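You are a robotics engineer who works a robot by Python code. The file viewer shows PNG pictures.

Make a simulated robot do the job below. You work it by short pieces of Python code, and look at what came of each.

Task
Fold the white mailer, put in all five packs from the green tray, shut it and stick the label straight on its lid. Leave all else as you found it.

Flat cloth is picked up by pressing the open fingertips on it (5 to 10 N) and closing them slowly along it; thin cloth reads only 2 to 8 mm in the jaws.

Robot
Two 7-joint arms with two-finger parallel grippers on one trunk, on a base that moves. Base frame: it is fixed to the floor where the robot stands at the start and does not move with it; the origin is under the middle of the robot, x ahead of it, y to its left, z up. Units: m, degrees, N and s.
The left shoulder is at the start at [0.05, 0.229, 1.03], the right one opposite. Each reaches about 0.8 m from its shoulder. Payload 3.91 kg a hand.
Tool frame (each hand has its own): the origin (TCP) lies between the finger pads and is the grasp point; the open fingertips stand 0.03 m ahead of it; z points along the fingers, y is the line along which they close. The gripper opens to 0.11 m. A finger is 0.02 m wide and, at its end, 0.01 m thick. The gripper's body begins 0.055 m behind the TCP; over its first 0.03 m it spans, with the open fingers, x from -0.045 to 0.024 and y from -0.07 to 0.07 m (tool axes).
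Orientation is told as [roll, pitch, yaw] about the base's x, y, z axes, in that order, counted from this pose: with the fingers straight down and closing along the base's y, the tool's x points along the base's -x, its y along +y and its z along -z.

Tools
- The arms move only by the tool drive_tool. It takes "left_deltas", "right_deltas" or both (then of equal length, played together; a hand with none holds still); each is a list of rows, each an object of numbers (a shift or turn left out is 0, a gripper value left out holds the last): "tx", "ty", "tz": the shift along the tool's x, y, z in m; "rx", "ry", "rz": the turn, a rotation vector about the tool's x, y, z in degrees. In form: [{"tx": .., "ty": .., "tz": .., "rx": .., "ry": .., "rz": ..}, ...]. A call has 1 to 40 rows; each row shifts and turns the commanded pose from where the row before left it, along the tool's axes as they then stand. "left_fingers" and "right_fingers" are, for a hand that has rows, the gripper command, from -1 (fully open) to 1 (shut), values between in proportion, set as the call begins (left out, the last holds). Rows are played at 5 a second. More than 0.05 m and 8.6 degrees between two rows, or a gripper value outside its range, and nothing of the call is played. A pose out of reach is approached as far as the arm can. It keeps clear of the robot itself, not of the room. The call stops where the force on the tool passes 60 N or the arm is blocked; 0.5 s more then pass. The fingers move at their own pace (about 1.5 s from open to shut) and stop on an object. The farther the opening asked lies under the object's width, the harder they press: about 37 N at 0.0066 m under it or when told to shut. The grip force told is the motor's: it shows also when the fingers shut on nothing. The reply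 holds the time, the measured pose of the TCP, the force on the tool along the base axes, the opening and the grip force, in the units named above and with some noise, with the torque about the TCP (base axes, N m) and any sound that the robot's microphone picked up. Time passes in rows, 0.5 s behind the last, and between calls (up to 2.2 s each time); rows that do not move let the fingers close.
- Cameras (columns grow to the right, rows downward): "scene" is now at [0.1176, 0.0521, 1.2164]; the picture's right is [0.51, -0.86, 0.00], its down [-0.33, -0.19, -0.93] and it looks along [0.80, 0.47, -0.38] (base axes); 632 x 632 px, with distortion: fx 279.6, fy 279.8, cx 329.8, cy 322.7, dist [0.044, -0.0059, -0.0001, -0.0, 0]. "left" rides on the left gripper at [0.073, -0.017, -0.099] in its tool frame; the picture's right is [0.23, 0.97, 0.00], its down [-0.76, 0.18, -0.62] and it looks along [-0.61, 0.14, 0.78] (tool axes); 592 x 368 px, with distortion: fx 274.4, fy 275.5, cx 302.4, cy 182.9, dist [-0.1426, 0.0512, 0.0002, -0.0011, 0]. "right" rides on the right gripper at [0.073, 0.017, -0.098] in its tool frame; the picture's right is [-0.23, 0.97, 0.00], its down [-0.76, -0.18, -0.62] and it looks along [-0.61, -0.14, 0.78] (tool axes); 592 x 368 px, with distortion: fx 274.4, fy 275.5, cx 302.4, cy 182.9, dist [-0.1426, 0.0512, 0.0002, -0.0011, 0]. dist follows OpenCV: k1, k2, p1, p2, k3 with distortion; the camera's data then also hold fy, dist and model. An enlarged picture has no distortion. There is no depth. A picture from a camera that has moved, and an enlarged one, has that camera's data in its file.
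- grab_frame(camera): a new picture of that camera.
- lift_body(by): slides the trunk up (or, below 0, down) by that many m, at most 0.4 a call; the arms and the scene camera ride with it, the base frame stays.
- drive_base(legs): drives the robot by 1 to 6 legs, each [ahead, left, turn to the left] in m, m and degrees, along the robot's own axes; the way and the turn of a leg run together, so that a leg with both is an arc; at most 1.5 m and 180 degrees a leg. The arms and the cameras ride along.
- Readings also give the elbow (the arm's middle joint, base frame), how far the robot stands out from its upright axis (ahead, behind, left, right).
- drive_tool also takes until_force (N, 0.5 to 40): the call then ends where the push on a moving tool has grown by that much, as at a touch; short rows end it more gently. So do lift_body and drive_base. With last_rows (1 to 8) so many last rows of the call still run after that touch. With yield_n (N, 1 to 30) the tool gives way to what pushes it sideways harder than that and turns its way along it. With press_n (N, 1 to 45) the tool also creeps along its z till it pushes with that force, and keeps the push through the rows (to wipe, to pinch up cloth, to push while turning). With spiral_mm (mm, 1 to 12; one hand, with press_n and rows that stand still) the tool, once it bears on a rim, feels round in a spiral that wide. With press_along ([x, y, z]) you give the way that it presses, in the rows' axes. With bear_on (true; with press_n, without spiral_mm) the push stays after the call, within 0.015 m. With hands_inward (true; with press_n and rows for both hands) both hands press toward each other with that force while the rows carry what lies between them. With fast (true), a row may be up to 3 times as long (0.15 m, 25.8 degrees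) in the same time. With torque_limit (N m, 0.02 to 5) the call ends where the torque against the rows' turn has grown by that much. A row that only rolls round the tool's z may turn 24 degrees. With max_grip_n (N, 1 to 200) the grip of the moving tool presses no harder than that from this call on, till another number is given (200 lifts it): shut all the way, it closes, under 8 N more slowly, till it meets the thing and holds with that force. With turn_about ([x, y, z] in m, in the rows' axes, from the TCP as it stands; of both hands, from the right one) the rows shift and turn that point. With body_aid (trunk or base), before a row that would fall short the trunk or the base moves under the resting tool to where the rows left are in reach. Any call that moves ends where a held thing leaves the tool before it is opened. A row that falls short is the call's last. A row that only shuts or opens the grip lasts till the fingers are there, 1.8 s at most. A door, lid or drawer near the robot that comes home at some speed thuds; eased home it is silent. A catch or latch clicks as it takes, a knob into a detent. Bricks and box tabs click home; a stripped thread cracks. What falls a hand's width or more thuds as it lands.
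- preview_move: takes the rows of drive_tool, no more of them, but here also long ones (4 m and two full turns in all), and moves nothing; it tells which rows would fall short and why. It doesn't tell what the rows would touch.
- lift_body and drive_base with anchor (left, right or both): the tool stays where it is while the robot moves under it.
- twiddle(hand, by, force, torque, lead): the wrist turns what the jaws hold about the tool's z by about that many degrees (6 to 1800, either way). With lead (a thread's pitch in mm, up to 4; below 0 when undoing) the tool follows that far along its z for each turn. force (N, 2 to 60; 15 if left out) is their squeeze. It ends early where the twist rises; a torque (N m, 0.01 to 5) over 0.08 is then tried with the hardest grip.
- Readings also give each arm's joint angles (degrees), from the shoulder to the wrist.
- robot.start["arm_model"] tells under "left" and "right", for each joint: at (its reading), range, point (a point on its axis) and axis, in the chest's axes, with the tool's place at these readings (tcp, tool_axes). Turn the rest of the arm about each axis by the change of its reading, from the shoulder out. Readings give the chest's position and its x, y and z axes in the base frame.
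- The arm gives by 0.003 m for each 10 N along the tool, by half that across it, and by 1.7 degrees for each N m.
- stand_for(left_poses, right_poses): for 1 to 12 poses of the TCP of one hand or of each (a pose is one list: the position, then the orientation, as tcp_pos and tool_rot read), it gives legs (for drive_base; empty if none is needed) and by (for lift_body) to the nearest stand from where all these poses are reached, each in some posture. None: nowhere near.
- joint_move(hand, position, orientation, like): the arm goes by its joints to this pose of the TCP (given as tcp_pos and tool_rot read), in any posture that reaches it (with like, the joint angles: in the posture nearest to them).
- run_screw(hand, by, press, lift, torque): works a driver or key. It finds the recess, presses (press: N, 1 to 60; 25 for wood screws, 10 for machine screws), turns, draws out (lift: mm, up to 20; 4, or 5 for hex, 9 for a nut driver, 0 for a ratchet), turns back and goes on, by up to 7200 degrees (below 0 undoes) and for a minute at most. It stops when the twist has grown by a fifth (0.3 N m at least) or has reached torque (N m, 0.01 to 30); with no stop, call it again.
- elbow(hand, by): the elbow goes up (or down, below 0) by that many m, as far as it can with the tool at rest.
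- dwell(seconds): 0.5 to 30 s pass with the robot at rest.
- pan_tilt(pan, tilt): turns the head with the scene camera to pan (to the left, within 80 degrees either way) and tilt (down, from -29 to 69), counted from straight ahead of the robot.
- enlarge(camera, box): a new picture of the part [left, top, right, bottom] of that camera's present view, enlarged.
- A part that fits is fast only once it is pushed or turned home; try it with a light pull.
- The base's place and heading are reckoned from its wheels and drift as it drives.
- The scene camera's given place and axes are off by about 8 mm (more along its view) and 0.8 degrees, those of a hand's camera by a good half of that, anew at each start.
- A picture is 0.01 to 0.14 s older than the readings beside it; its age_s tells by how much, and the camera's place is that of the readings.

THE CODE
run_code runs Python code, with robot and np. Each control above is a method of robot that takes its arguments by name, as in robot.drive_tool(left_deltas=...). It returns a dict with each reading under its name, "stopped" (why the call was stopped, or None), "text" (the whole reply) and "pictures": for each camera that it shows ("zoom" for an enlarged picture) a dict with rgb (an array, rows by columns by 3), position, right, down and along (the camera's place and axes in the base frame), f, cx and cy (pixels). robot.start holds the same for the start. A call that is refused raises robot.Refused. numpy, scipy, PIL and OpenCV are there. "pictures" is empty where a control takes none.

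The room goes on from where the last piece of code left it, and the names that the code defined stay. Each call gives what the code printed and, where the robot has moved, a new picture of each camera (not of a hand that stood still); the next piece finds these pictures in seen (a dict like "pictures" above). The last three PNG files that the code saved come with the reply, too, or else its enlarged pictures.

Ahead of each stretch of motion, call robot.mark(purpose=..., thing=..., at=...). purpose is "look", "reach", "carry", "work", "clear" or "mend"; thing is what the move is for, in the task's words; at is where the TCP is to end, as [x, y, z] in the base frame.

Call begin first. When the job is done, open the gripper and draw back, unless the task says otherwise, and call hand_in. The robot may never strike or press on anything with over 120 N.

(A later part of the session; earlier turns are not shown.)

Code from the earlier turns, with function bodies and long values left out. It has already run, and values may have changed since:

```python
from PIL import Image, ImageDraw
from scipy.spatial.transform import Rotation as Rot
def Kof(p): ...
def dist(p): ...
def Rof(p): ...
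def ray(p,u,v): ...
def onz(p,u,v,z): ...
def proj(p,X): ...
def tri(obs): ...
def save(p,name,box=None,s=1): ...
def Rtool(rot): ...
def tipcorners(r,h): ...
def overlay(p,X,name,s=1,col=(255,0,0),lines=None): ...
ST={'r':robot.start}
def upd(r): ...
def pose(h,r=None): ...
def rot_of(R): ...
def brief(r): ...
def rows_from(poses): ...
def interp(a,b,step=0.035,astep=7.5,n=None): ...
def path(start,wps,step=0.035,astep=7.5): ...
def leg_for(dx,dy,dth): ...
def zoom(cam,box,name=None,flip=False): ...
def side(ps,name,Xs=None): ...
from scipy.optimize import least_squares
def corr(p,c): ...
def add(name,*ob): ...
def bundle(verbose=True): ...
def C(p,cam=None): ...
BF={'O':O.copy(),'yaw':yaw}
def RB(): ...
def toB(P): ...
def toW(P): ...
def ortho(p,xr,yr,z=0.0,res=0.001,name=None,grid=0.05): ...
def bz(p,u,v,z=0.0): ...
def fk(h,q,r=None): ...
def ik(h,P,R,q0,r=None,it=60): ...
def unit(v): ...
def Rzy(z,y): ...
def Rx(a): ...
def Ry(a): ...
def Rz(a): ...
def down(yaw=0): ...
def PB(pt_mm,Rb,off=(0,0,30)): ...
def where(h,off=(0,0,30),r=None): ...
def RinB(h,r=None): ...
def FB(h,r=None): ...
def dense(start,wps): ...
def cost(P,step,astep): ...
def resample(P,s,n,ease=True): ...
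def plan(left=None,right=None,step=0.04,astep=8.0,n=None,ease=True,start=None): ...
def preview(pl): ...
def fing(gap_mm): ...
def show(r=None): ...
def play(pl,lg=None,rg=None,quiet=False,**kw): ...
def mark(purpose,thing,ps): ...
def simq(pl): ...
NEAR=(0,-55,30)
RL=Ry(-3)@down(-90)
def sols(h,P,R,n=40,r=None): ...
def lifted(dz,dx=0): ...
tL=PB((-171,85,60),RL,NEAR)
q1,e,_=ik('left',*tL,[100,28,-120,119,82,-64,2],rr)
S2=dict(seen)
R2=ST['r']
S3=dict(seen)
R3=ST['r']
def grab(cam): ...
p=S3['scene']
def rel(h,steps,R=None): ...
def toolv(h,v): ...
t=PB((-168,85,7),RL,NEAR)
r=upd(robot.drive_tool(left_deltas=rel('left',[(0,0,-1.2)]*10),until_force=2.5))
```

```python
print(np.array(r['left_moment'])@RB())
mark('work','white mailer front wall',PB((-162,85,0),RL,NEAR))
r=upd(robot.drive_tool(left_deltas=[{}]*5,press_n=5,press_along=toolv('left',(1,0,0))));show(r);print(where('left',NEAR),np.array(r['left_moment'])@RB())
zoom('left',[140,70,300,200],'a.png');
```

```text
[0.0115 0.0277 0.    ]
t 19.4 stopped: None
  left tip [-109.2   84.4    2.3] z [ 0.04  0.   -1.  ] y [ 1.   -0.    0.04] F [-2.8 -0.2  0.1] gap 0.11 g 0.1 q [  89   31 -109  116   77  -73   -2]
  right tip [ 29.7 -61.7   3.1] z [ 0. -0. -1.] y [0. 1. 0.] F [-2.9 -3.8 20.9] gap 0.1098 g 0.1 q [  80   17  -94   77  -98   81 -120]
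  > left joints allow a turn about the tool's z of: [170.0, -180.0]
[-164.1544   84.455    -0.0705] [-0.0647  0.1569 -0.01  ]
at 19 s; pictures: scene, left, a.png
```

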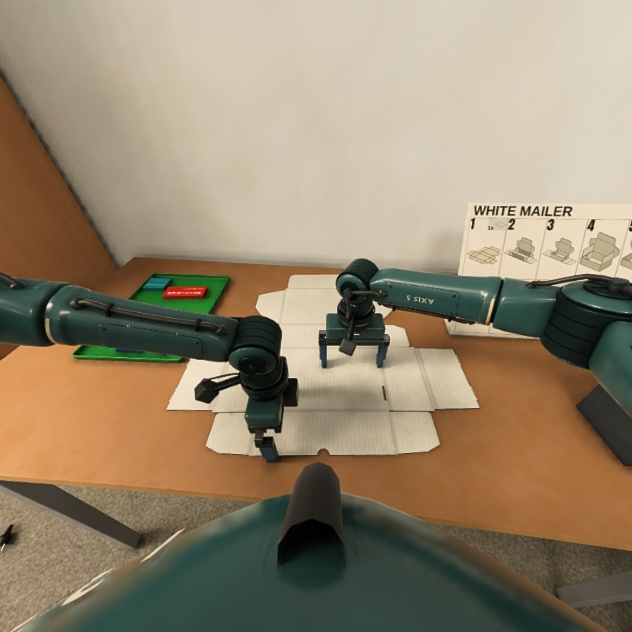

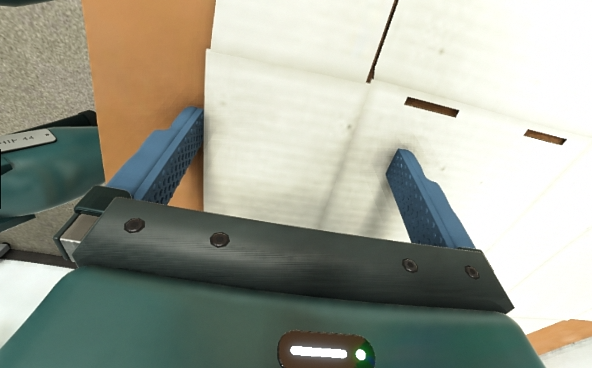

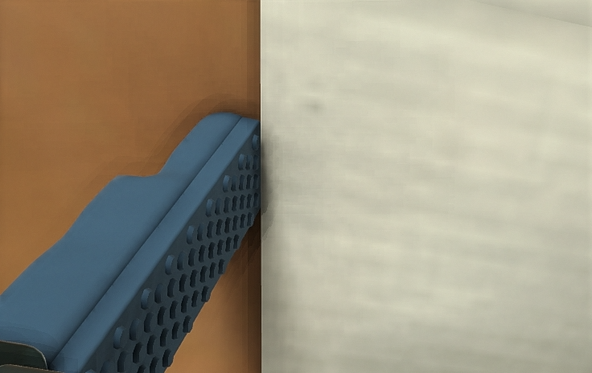

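```python
p0=where('left',NEAR);Rb0=RinB('left')
hinge=p0+[82,0,0]
def fw(th,al,r=82): return PB(hinge+[-r*np.cos(np.radians(th)),0,r*np.sin(np.radians(th))],Ry(-al)@Rb0,NEAR)
ths=[0,1,2.5,4.5,7,10,13.5,17.5,22,27,32,36]
P=[fw(t,t*0.45) for t in ths]
mark('work','white mailer front wall',P[-1])
r=upd(robot.drive_tool(left_deltas=rows_from(P),press_n=5,press_along=[0,1,0]));show(r);print(where('left',NEAR),where('left',NEAR)-hinge)
zoom('left',[100,0,400,220],'a.png');
```

```text
t 22.1 stopped: None
  left tip [-83.1  83.9  69.4] z [ 0.33  0.   -0.94] y [0.94 0.   0.33] F [ 0.2  0.1 -0.2] gap 0.11 g 0.0 q [  96   33 -107  126   67  -78    8]
  right tip [ 30.5 -60.2   1.8] z [ 0. -0. -1.] y [ 0.01  1.   -0.  ] F [-1.8 -3.1 21. ] gap 0.1098 g 0.1 q [  80   17  -94   77  -98   81 -120]
  > left joints allow a turn about the tool's z of: [190.0, -190.0]
[-135.1093   83.8382   51.3546] [-52.9549  -0.6168  51.4251]
at 22 s; pictures: scene, left, a.png
```

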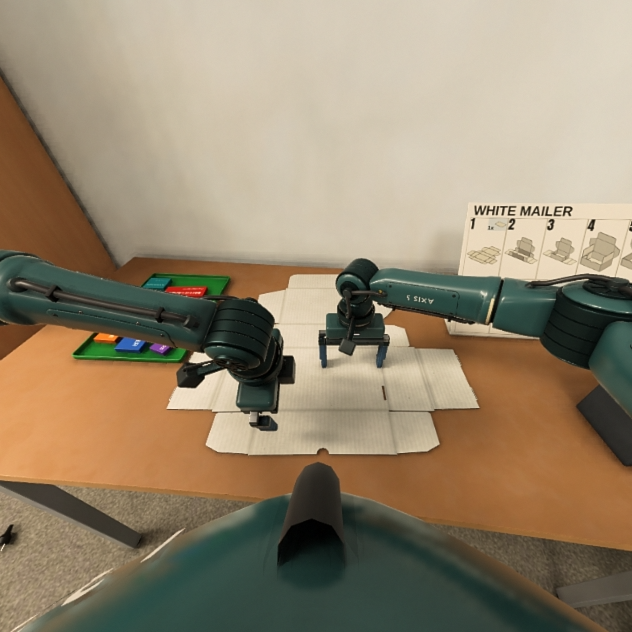

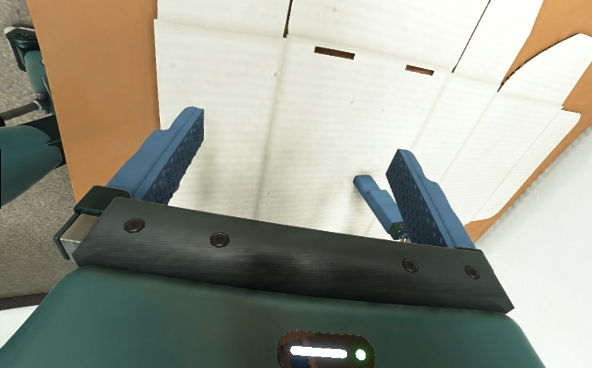

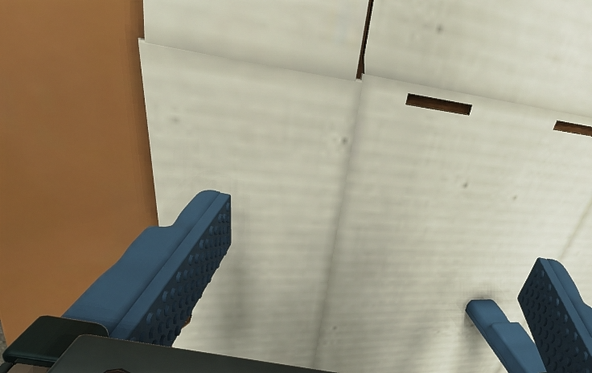

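```python
zA=zoom('left',[100,0,400,220]);zA['cam']='left'
zB=zoom('scene',[195,385,345,475],'a.png');zB['cam']='scene'
zC=zoom('scene',[310,385,460,475],'b.png');zC['cam']='scene'
for z in (0.002,0.006,0.01,0.02): print(z,(bz(zA,138,38,z)*1000).round(1),(bz(zA,360,78,z)*1000).round(1))
print(r['text'])
```

```text
0.002 [-161.7  127.     2. ] [-80.4 127.4   2. ]
0.006 [-161.3  127.7    6. ] [-81.7 128.1   6. ]
0.01 [-160.9  128.5   10. ] [-83.  128.8  10. ]
0.02 [-159.9  130.3   20. ] [-86.2 130.6  20. ]
t: 22.1
left_tcp_pos: [0.4973, 0.6583, 0.8982]
left_tool_rot: [19.1, 0.1, -67.3]
left_contact_force: [0.1, 0.2, -0.2]
left_moment: [-0.02, 0.01, -0.01]
left_finger_gap: 0.11
left_grip_force: 0.0
left_joint angles: [96.1, 33.1, -106.9, 126.4, 66.7, -78.1, 8.0]
left_elbow: [0.3308, 0.9044, 1.1516]
right_tcp_pos: [0.6665, 0.5726, 0.8323]
right_tool_rot: [0.0, -0.2, 22.1]
right_contact_force: [-0.5, -3.6, 21.0]
right_still pressing with: 20
right_moment: [-0.12, 0.11, -0.1]
right_finger_gap: 0.1098
right_grip_force: 0.1
right_joint angles: [79.6, 17.0, -94.0, 76.6, -98.2, 81.0, -119.6]
right_elbow: [0.611, 0.2842, 1.071]
left joints allow a turn about the tool's z of: [190.0, -190.0]
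trunk travel left (down, up): [-0.348, 0.155]
robot x, y, heading: [0.172, 0.4345, 21.9]
stands out: [0.555, 0.295, 0.447, 0.363]
chest position: [0.1735, 0.4299, 1.1286]
chest axes: [[0.9276, 0.3735, 0.0019], [-0.3735, 0.9276, 0.0001], [-0.0017, -0.0008, 1.0]]
head pan, tilt: [-0.1, 42.0]
at 22 s; pictures: a.png, b.png
```

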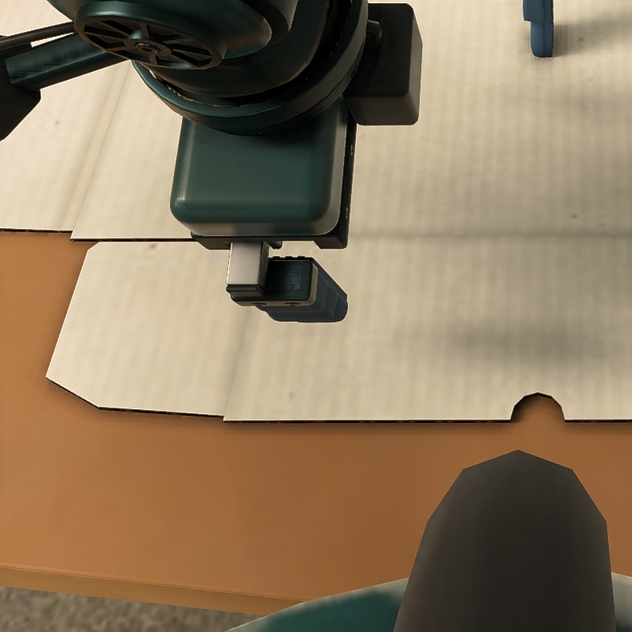

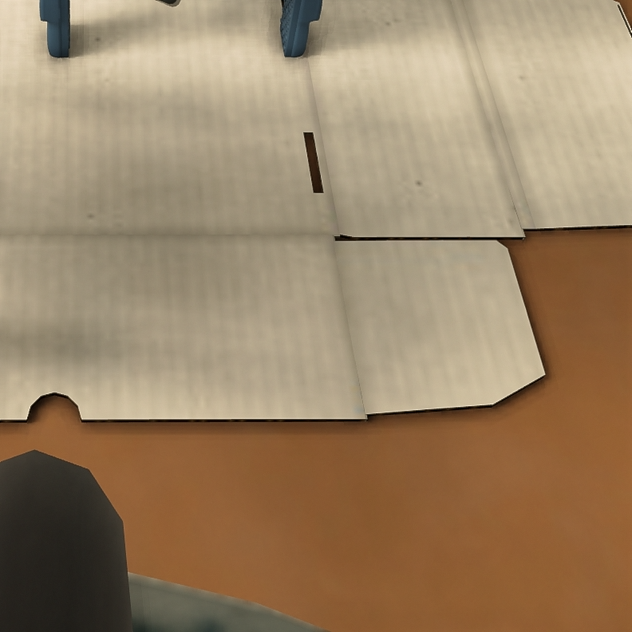

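```python
t=PB((-167,70,4),RL,NEAR)
mark('mend','white mailer front wall',t)
play(plan(left=[PB((-163,75,25),Ry(-6)@down(-90),NEAR),t],step=0.025),quiet=True)
r=upd(robot.drive_tool(right_deltas=[{}]*3,press_n=32,bear_on=True))
r=upd(robot.drive_tool(left_deltas=rel('left',[(0,0,-1.2)]*8),until_force=2.5));print(where('left',NEAR),FB('left'))
r=upd(robot.drive_tool(left_deltas=[{}]*8,press_n=13,press_along=toolv('left',(1,0,0))));show(r);print(where('left',NEAR),np.array(r['left_moment'])@RB())
```

```text
[-168.0985   70.6748   -0.7234] [-0.7076 -0.139   0.3   ]
t 27.3 stopped: None
  left tip [-104.4   72.9    2. ] z [ 0.03  0.   -1.  ] y [ 1.   -0.01  0.03] F [-12.2   5.2  -0.5] gap 0.11 g 0.1 q [  87   29 -108  114   78  -74   -3]
  right tip [ 31.3 -60.7   2.4] z [ 0.01 -0.   -1.  ] y [0.02 1.   0.  ] F [ 0.5 -3.1 31.2] gap 0.1097 g 0.1 q [  80   17  -94   76  -98   81 -119]
  > left joints allow a turn about the tool's z of: [170.0, -180.0]
[-159.369    73.4154    0.0992] [ 0.1335  0.3993 -0.31  ]
at 27 s; pictures: scene, left
```

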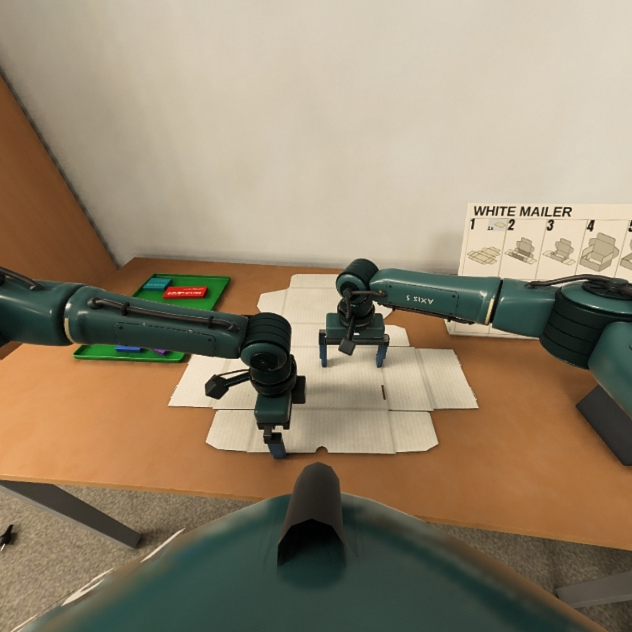

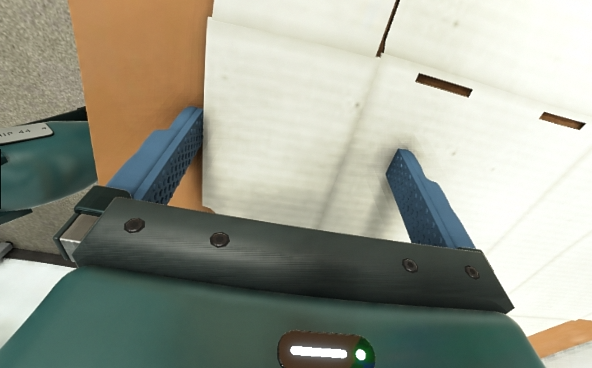

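```python
mark('work','white mailer front wall',PB((-158,73,10),RL,NEAR))
r=upd(robot.drive_tool(left_deltas=rel('left',[(0,0,0.7),(0,0,1),(0,0,1.3),(0.1,0,1.5),(0.1,0,1.5),(0.2,0,2),(0.2,0,2)])+[{}]*2,press_n=12,press_along=toolv('left',(1,0,0))));show(r);print(where('left',NEAR),np.array(r['left_moment'])@RB())
zoom('left',[140,0,420,220],'a.png');zoom('scene',[195,385,345,475],'b.png');
```

```text
t 29.3 stopped: None
  left tip [-103.4   72.8   11.3] z [ 0.04  0.   -1.  ] y [ 1.   -0.01  0.04] F [-12.    4.2  -0.8] gap 0.11 g 0.6 q [  88   29 -107  114   79  -75   -4]
  right tip [ 31.6 -60.8   2.4] z [ 0.01 -0.   -1.  ] y [ 0.02  1.   -0.  ] F [ 1.3 -3.3 31.2] gap 0.1101 g 0.1 q [  80   17  -94   76  -98   81 -119]
  > left joints allow a turn about the tool's z of: [170.0, -180.0]
[-158.4015   73.5366    9.3052] [ 0.1644  0.3432 -0.29  ]
at 29 s; pictures: scene, left, a.png, b.png
```

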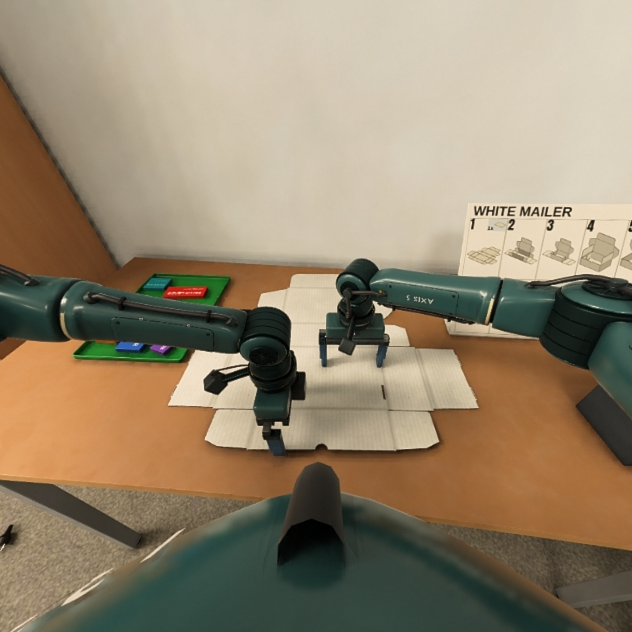

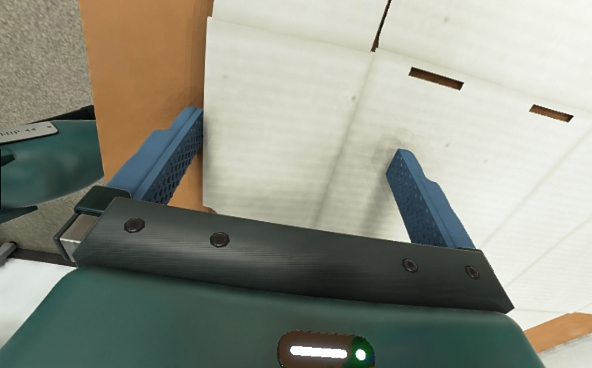

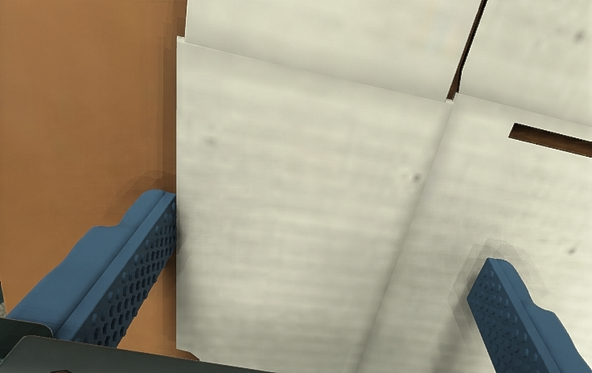

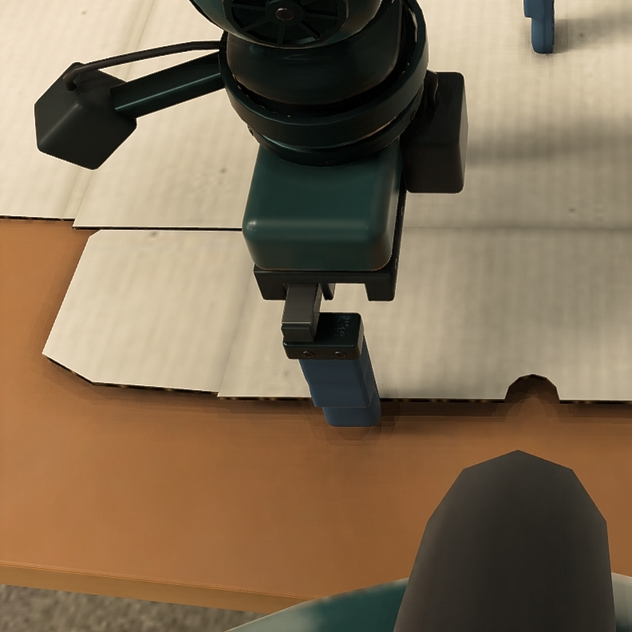

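```python
p0=where('left',NEAR);Rb0=RinB('left')
th0=6.5
hinge=p0-[-82*np.cos(np.radians(th0)),0,82*np.sin(np.radians(th0))]
ths=[6.5,8,10.5,14,18,22.5,27,32,37,41,44,44,44]
P=[fw(t,(t-th0)*0.2) for t in ths]
mark('work','white mailer front wall',P[-1])
r=upd(robot.drive_tool(left_deltas=rows_from(P),press_n=10,press_along=[0,1,0]));show(r);print(where('left',NEAR),where('left',NEAR)-hinge,hinge)
zoom('left',[100,0,400,220],'a.png');
```

```text
t 32.1 stopped: None
  left tip [-72.2  71.9  69.4] z [ 0.18 -0.   -0.98] y [ 0.98 -0.    0.18] F [-0.2  0.6  0. ] gap 0.11 g 0.1 q [  94   31 -103  117   78  -78   -2]
  right tip [ 31.6 -60.8   2.4] z [ 0.01 -0.   -1.  ] y [ 0.02  1.   -0.  ] F [-0.2 -2.4 32.6] gap 0.1101 g 0.0 q [  80   17  -94   76  -98   81 -119]
  > left joints allow a turn about the tool's z of: [170.0, -190.0]
[-126.3253   71.956    59.4644] [-49.3967  -1.5806  59.4418] [-76.9286  73.5366   0.0225]
at 32 s; pictures: scene, left, a.png
```

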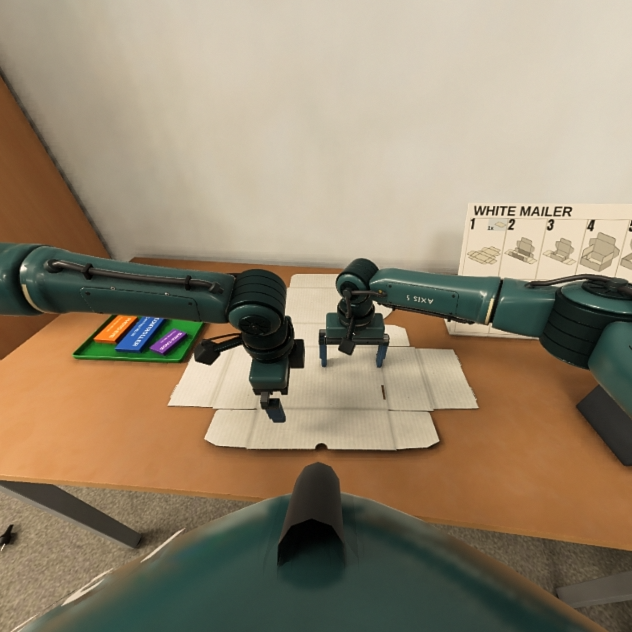

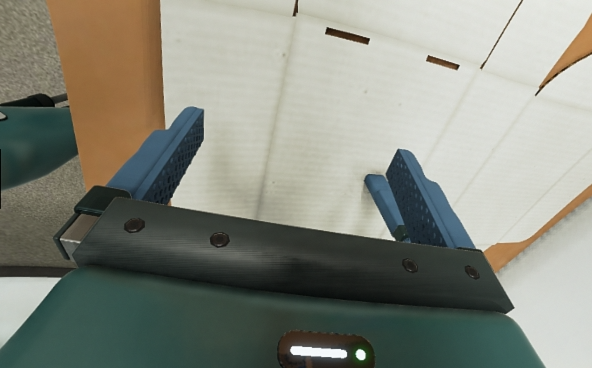

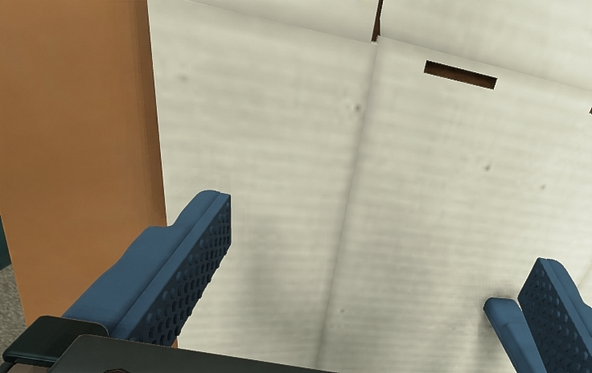

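```python
zA=zoom('left',[130,140,260,222],'a.png');zA['cam']='left'
zB=zoom('scene',[195,385,345,475],'b.png');zB['cam']='scene'
zC=zoom('scene',[310,385,460,475],'c.png');zC['cam']='scene'
```

```text
at 32 s; pictures: a.png, b.png, c.png
```

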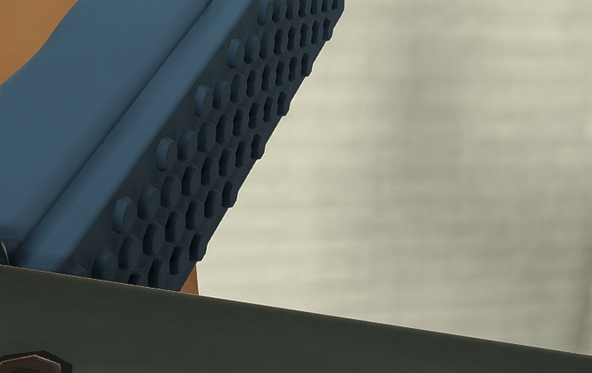

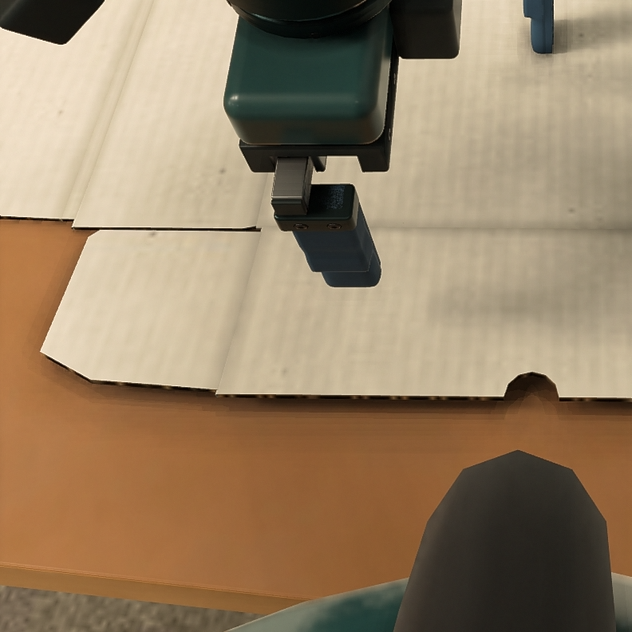

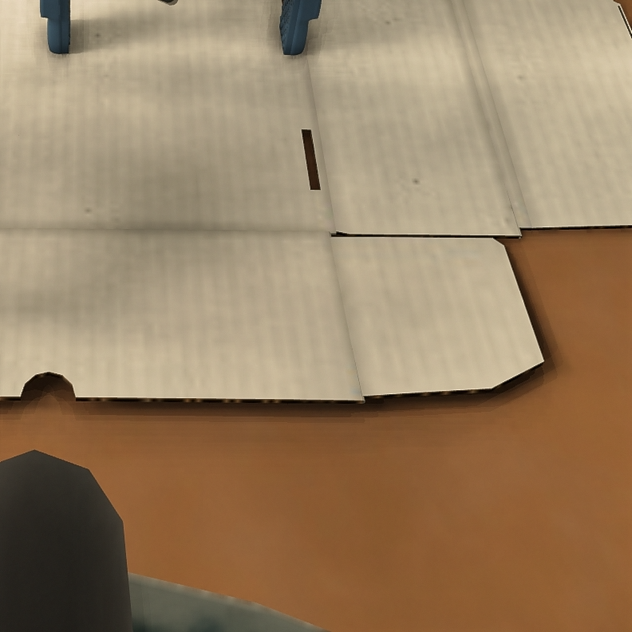

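```python
TH=2.0
ANG=dict(front=0,back=0,lid=0,tuck=0,eFL=0,eFR=0,eBL=0,eBR=0,dL=0,dR=0,sL=0,sR=0,tL=0,tR=0,iL=0,iR=0)
def hingeT(pt,ax,a):
    R=Rot.from_rotvec(unit(ax)*np.radians(a)).as_matrix();T=np.eye(4);T[:3,:3]=R;pt=np.array(pt,float);T[:3,3]=pt-R@pt;return T
ZH=1.5
def frames(A=None):
    A={**ANG,**(A or {})};T={'base':np.eye(4)}
    T['front']=hingeT((-82,0,ZH),(0,1,0),A['front'])
    T['back']=hingeT((82,0,ZH),(0,-1,0),A['back'])
    T['lid']=T['back']@hingeT((163,0,ZH),(0,-1,0),A['lid'])
    T['tuck']=T['lid']@hingeT((321,0,ZH),(0,-1,0),A['tuck'])
    for s,n in((1,'L'),(-1,'R')):
        T['eF'+n]=T['front']@hingeT((0,s*125.5,ZH),(s,0,0),A['eF'+n])
        T['eB'+n]=T['back']@hingeT((0,s*125.5,ZH),(s,0,0),A['eB'+n])
        T['d'+n]=T['lid']@hingeT((0,s*117.5,ZH),(s,0,0),A['d'+n])
        T['s'+n]=hingeT((0,s*128.5,ZH),(s,0,0),A['s'+n])
        T['t'+n]=T['s'+n]@hingeT((0,s*212,ZH),(s,0,0),A['t'+n])
        T['i'+n]=T['t'+n]@hingeT((0,s*219,ZH),(s,0,0),A['i'+n])
    return T
POLY={'base':[(-82,-128.5),(82,-128.5),(82,128.5),(-82,128.5)],
'front':[(-82,-125.5),(-82,125.5),(-164,125.5),(-164,11),(-154,0),(-164,-11),(-164,-125.5)],
'back':[(82,-125.5),(163,-125.5),(163,125.5),(82,125.5)],
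'lid':[(163,-117.5),(321,-117.5),(321,117.5),(163,117.5)],
'tuck':[(321,-112),(383,-112),(398,-97),(398,97),(383,112),(321,112)]}
for s,n in((1,'L'),(-1,'R')):
    POLY['eF'+n]=[(-84.5,s*125.5),(-84.5,s*198.5),(-88.5,s*202.5),(-146.5,s*202.5),(-159,s*177.5),(-162,s*125.5)]
    POLY['eB'+n]=[(84.5,s*125.5),(84.5,s*198.5),(88.5,s*202.5),(146,s*202.5),(158.5,s*177.5),(161,s*125.5)]
    POLY['d'+n]=[(166,s*117.5),(172,s*140),(185,s*159),(207,s*178),(232,s*190.5),(289,s*190.5),(316,s*117.5)]
    POLY['s'+n]=[(-82.5,s*128.5),(-82.5,s*212),(82.5,s*212),(82.5,s*128.5)]
    POLY['t'+n]=[(-79.5,s*212),(-79.5,s*219),(79.5,s*219),(79.5,s*212)]
    POLY['i'+n]=[(-79,s*219),(-75.5,s*299),(-59,s*299),(-57,s*302),(-30,s*302),(-28,s*299),(28,s*299),(30,s*302),(57,s*302),(59,s*299),(75.5,s*299),(79,s*219)]
def mp(panel,x,y,A=None,z=2.5): return (frames(A)[panel]@[x,y,z,1])[:3]
def wire(p,name,A=None,s=1,only=None):
    p=C(p);im=Image.fromarray(np.array(p['rgb']).astype(np.uint8))
    if s!=1: im=im.resize((int(im.width*s),int(im.height*s)),Image.LANCZOS)
    d=ImageDraw.Draw(im);T=frames(A)
    L=[(k,np.array([(T[k]@[x,y,2.5,1])[:3] for x,y in v+v[:1]])) for k,v in POLY.items() if not only or k in only]
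    for sy in(1,-1):
        for sx in (1,-1): L.append(('slot',np.array([[sx*27,sy*121.7,2.5],[sx*60,sy*121.7,2.5]])))
    for k,X in L:
        W=toW(X/1000)
        if (((W-p['position'])@p['along'])<0.01).any(): continue
        uv=(proj(p,W)+.5)*s-.5;d.line([tuple(a) for a in uv],fill=(255,0,0))
    im.save(name)
def fitbox(obs,free=(),pose_free=True,apply=True):
    """obs: (pic,u,v,panel,x,y)"""
    O0,y0=BF['O'].copy(),BF['yaw'];R0_=RB();cp=[C(o[0]) for o in obs]
    def res(x):
        BF['O']=O0+R0_@[x[0]/1000,x[1]/1000,0];BF['yaw']=y0+np.radians(x[2]);A=dict(zip(free,x[3:]));out=[]
        for c,(p,u,v,pn,a,b) in zip(cp,obs):
            W=toW(mp(pn,a,b,A)/1000);out+=list((proj(c,W)[0]-[u,v])/c['f']*np.dot(W-c['position'],c['along'])*1000)
        return np.r_[out,x[:3]*(0.001 if pose_free else 100),(x[3:]-[ANG[k] for k in free])*0.002]
    s=least_squares(res,np.r_[0,0,0,[ANG[k] for k in free]],diff_step=None,x_scale=1.0);f=res(s.x)
    print('shift',s.x[:3].round(2),{k:round(float(a),1) for k,a in zip(free,s.x[3:])},'res mm',f[:2*len(obs)].round(1))
    if apply: ANG.update(dict(zip(free,s.x[3:])))
    else: BF['O'],BF['yaw']=O0,y0
    return s.x
BF0=dict(BF)
fitbox([(zB,260,229,'base',-82,126),(zC,332,233,'base',-82,-126),(zC,306,129.5,'base',-27,-121.7),(zC,315,190,'base',-60,-121.7),(zB,216,394,'front',-164,125.5),(zC,364,399,'front',-164,-125.5),(zC,543,362,'eFR',-146.5,-202.5),(zB,41,351,'eFL',-146.5,202.5)],free=('front',))
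zz=zoom('scene',[160,260,490,480]);zz['cam']='scene';wire(zz,'a.png',s=1.6)
pl_=seen['left'];pl_['cam']='left';wire(pl_,'b.png',s=1.6)
```

```text
shift [ 2.29  1.15 -1.04] {'front': 8.0} res mm [-0.2 -1.2 -0.  -0.7  0.4  0.1  0.4 -0.5 -0.6 -0.   0.2  0.5  1.2  0.
 -1.3  0.6]
at 32 s; pictures: a.png, b.png
```

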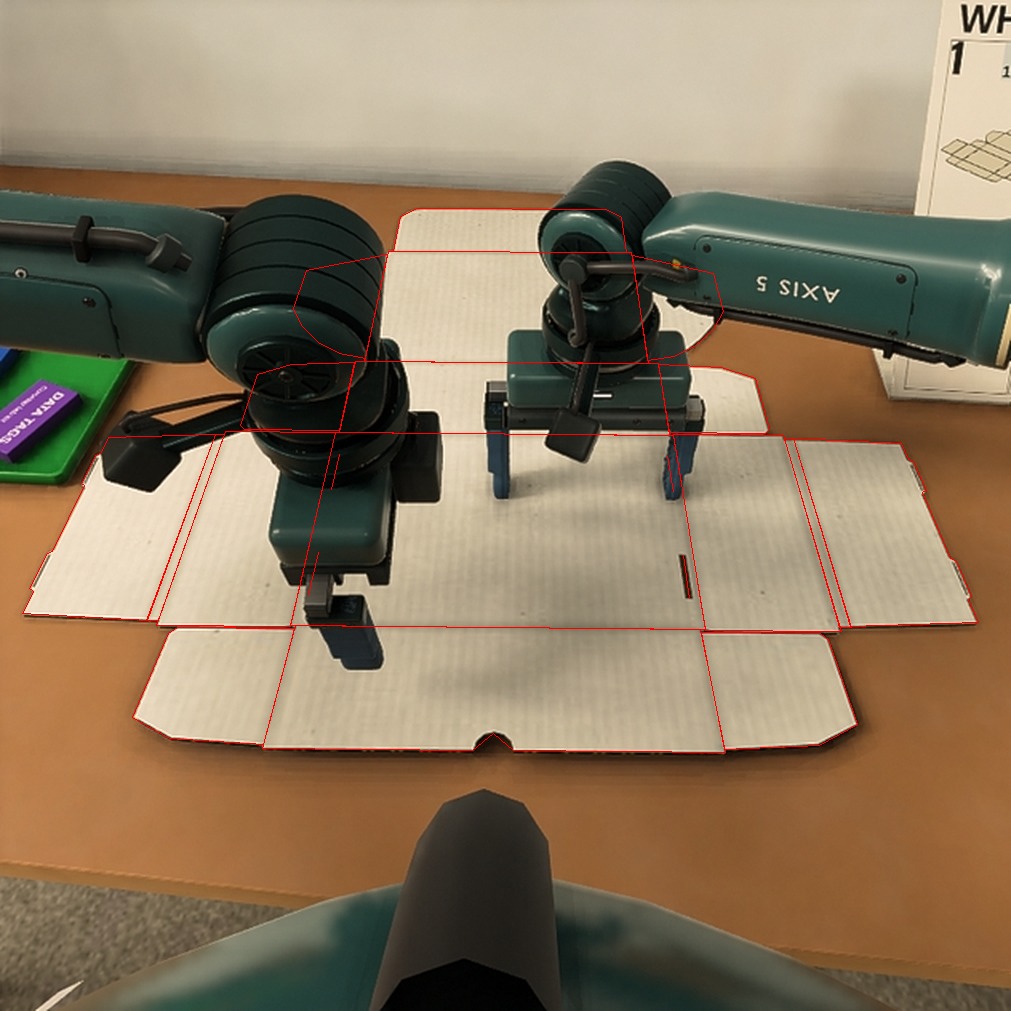

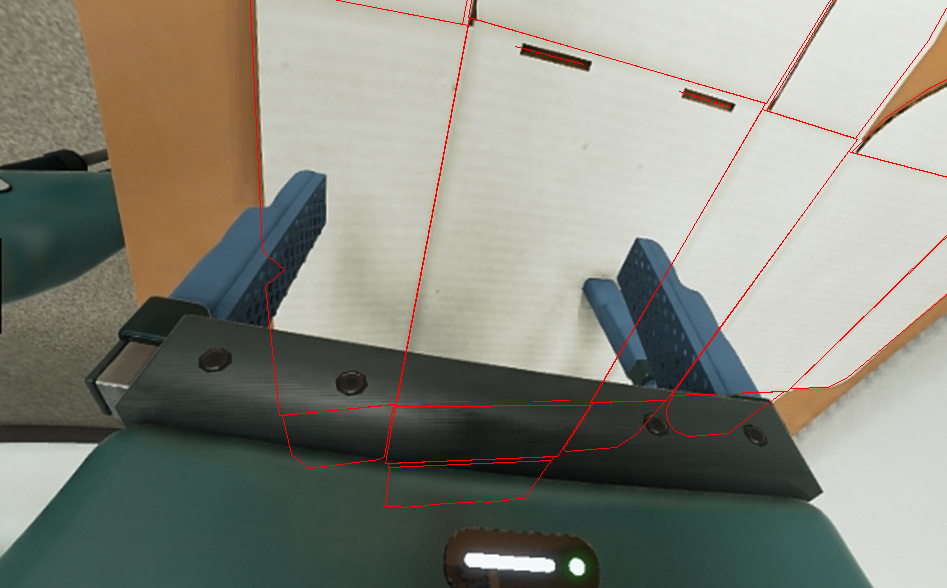

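```python
RL25=Ry(-25)@down(-90)
def fpt(th,r,Y=88):  # point on the front wall's outer face
    return mp('front',-82-r,Y,{'front':th},z=0)
t0=PB((-172,88,6),RL25,NEAR)
mark('mend','white mailer front wall',t0)
pl=plan(left=[PB((-168,84,35),Ry(-20)@down(-90),NEAR),PB((-173,88,16),RL25,NEAR),t0],step=0.025)
preview(pl)
zt=RL25[:,2]
W=[(-160,88,5.5)]
for th,d in [(12,9),(18,11),(26,12),(36,13),(48,14),(62,14)]: W.append(fpt(th,82)+zt*d)
for th in (75,88,100,112,122): W.append(fpt(th,68))
print(np.round(W))
pl2=plan(left=[PB(w,RL25,NEAR) for w in W],step=0.011,start={'left':t0})
print(robot.preview_move(left_deltas=rows_from(pl['left']+pl2['left'][1:]))['text'],len(pl2['left']))
play(pl)
print(where('left',NEAR))
zoom('left',[100,0,400,220],'a.png');
```

```text
preview 4 rows: every row is in reach
[[-160.   88.    6.]
 [-159.   88.    9.]
 [-156.   88.   15.]
 [-151.   88.   25.]
 [-144.   88.   37.]
 [-132.   88.   49.]
 [-116.   88.   61.]
 [-101.   88.   67.]
 [ -86.   88.   69.]
 [ -72.   88.   69.]
 [ -58.   88.   65.]
 [ -47.   88.   60.]]
every row is in reach 17
t 33.9 stopped: None
  left tip [-120.5   88.8   28.8] z [ 0.43 -0.   -0.9 ] y [ 0.9  -0.    0.43] F [-0.3  0.3  0.2] gap 0.11 g 0.1 q [  89   33 -112  134   48  -82   19]
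  right tip [ 30.5 -61.4   2.4] z [ 0.01 -0.   -1.  ] y [-0.  1. -0.] F [-0.3 -2.  31.5] gap 0.1101 g 0.1 q [  80   17  -94   76  -98   81 -119]
  > left joints allow a turn about the tool's z of: [220.0, -200.0]
[-170.2843   88.8463    5.3373]
at 34 s; pictures: scene, left, a.png
```

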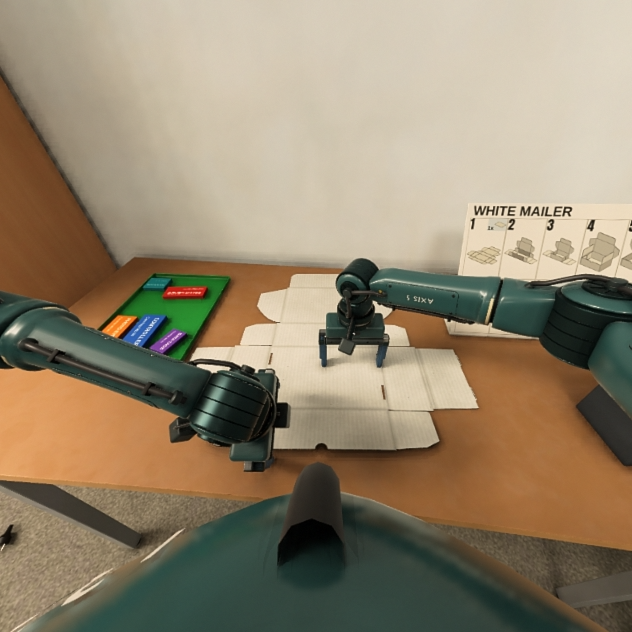

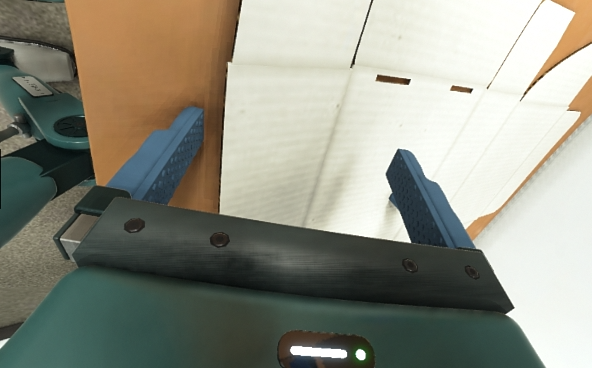

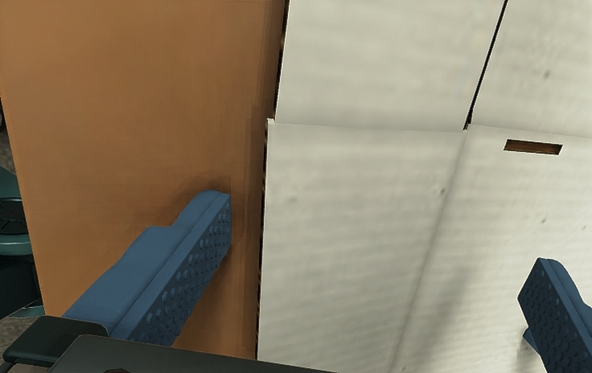

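```python
W=[(-160.5,88,5.5)]
for th,d in [(12,7),(18,8),(26,10),(36,12),(48,14),(62,14)]: W.append(fpt(th,82)+zt*d)
for th in (75,88,100,112,122): W.append(fpt(th,68))
pl=plan(left=[PB(w,RL25,NEAR) for w in W],step=0.010)
pl['left']+= [pl['left'][-1]]*4
mark('work','white mailer front wall',pl['left'][-1])
r=play(pl);print(where('left',NEAR),np.array(r['left_moment'])@RB())
```

```text
t 38.2 stopped: None
  left tip [ 0.7 85.7 82.3] z [ 0.42 -0.   -0.91] y [0.91 0.   0.42] F [-3.5  0.1  1.9] gap 0.11 g 0.0 q [  96   32 -106  113   65  -73   -4]
  right tip [ 32.2 -61.7   2.4] z [ 0.01 -0.   -1.  ] y [-0.  1. -0.] F [ 1.7 -1.6 30.7] gap 0.1101 g 0.2 q [  79   17  -94   76  -99   80 -119]
  > left joints allow a turn about the tool's z of: [180.0, -220.0]
[-49.1946  85.667   59.1969] [ 0.0027  0.2247 -0.01  ]
at 38 s; pictures: scene, left
```

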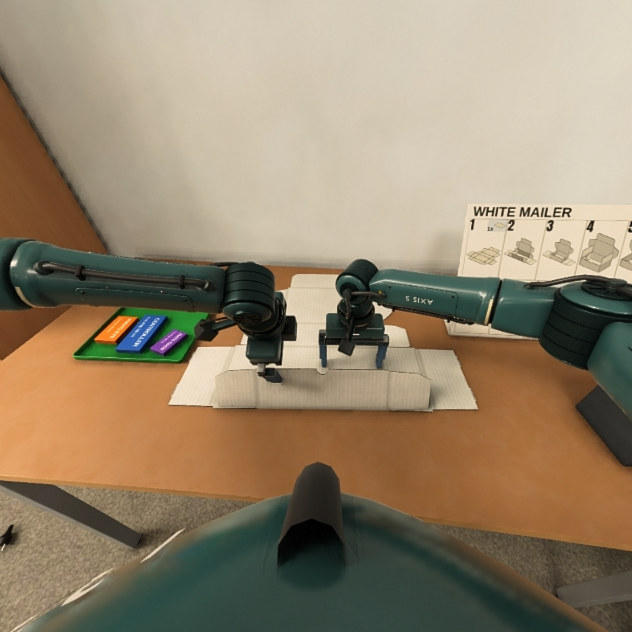

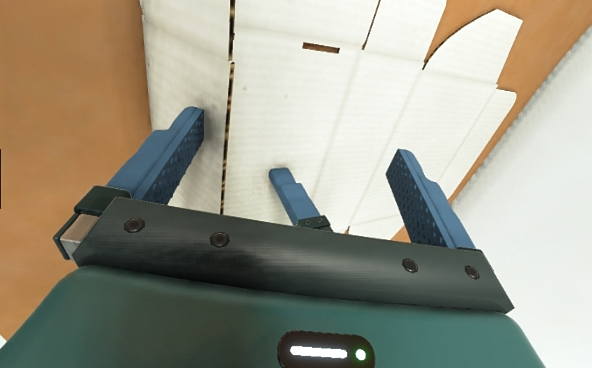

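```python
zoom('scene',[200,330,350,420],'b.png');
pl=plan(left=[PB(fpt(th,68),RL25,NEAR) for th in (110,98,86,76)],step=0.014)
pl['left']+= [pl['left'][-1]]*3
mark('clear','white mailer front wall',pl['left'][-1])
r=play(pl);print(where('left',NEAR))
zz=zoom('scene',[310,330,490,440],'a.png');zz['cam']='scene'
```

```text
t 39.7 stopped: None
  left tip [-48.9  88.7  90.3] z [ 0.42 -0.   -0.91] y [ 0.91 -0.    0.42] F [-1.1 -0.   0.1] gap 0.11 g 0.1 q [  97   35 -105  124   63  -78    4]
  right tip [ 32.3 -61.7   2.4] z [ 0.01 -0.   -1.  ] y [-0.  1. -0.] F [ 0.3 -2.6 31.7] gap 0.1101 g 0.0 q [  79   17  -94   76  -99   80 -119]
  > left joints allow a turn about the tool's z of: [190.0, -200.0]
[-98.7113  88.7997  67.002 ]
at 40 s; pictures: scene, left, b.png, a.png
```

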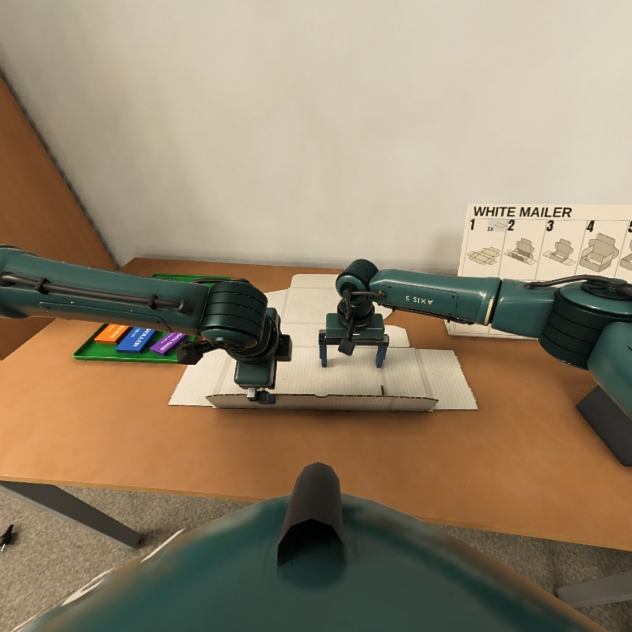

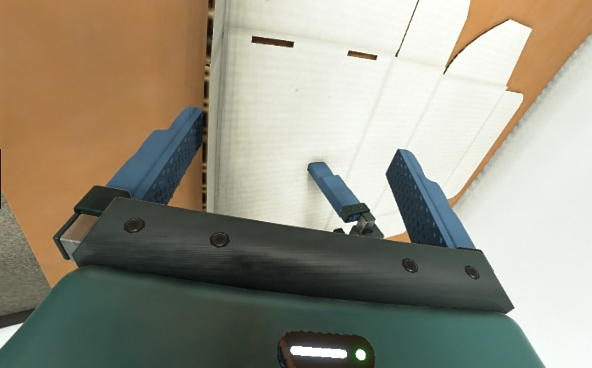

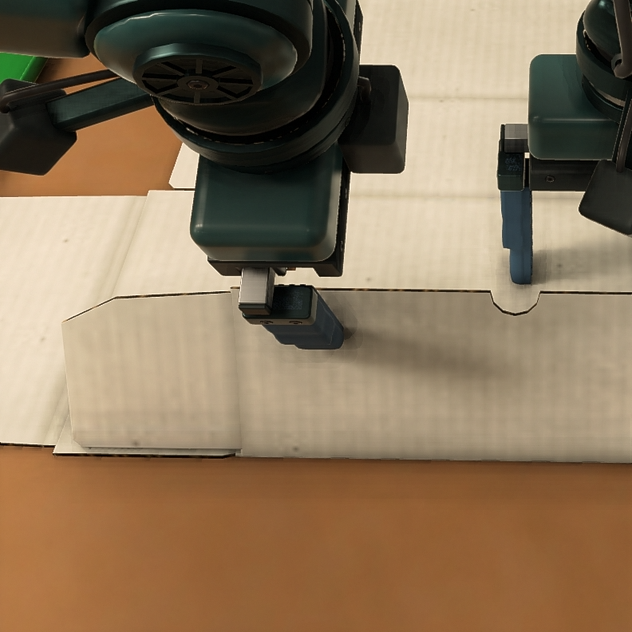

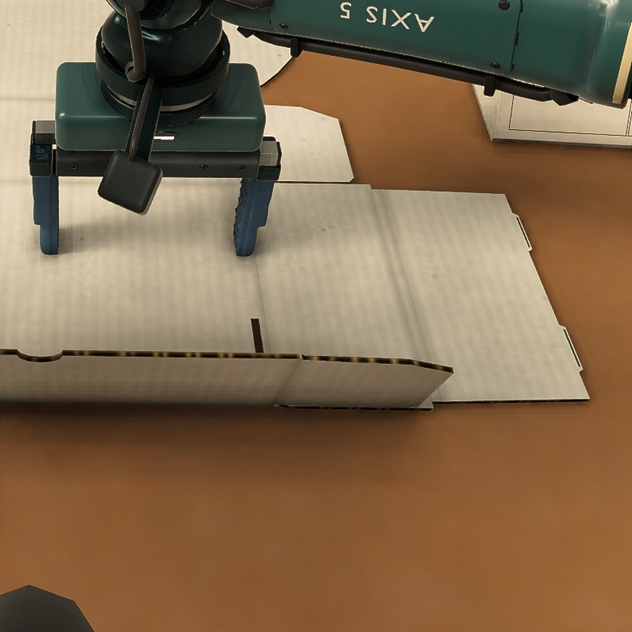

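```python
def al(th): return np.interp(th,[90,150],[25,10])
wp=[PB(fpt(th,68),Ry(-al(th))@down(-90),NEAR) for th in (90,105,120,135,148,161)]
pl=plan(left=wp,step=0.016);pl['left']+=[pl['left'][-1]]*4
mark('work','white mailer front wall',wp[-1])
if 'every row' in preview(pl):
    r=play(pl);p=where('left',NEAR);print(p,np.degrees(np.arctan2(p[2]-1.5,-(p[0]+82))))
    zz=zoom('scene',[310,330,490,440],'a.png');zz['cam']='scene';zF160=zz
    wp=[PB(fpt(th,68),Ry(-al(th))@down(-90),NEAR) for th in (148,135,120,105,92,82)]
    pl=plan(left=wp,step=0.018);pl['left']+=[pl['left'][-1]]*3
    mark('clear','white mailer front wall',wp[-1])
    r=play(pl);p=where('left',NEAR);print(p,np.degrees(np.arctan2(p[2]-1.5,-(p[0]+82))))
    zz=zoom('scene',[310,330,490,440],'b.png');zz['cam']='scene'
    zoom('left',[140,60,300,160],'c.png')
```

```text
preview 13 rows: every row is in reach
t 42.8 stopped: None
  left tip [35.  88.2 42.7] z [ 0.15  0.   -0.99] y [0.99 0.   0.15] F [-2.7  0.2 13.8] gap 0.11 g 0.1 q [  91   26 -104   90   83  -73  -25]
  right tip [ 32.2 -61.6   2.4] z [ 0.01 -0.   -1.  ] y [ 0.  1. -0.] F [ 2.7 -1.8 31.9] gap 0.1101 g 0.2 q [  80   17  -94   76  -99   81 -119]
  > left joints allow a turn about the tool's z of: [150.0, -200.0]
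[-19.3727  88.1303  34.6001] 152.14245708107757
t 45.5 stopped: None
  left tip [-42.9  87.9  80.1] z [ 0.45 -0.   -0.89] y [0.89 0.   0.45] F [ 1.5  0.7 -0.4] gap 0.11 g 0.0 q [  96   34 -107  124   59  -77    5]
  right tip [ 32.3 -61.6   2.4] z [ 0.01  0.   -1.  ] y [0. 1. 0.] F [ 1.5 -2.  34.2] gap 0.1101 g 0.0 q [  79   17  -94   76  -99   80 -119]
  > left joints allow a turn about the tool's z of: [200.0, -200.0]
[-92.0959  87.7529  55.5112] 79.41229382692134
at 46 s; pictures: scene, left, a.png, b.png, c.png
```

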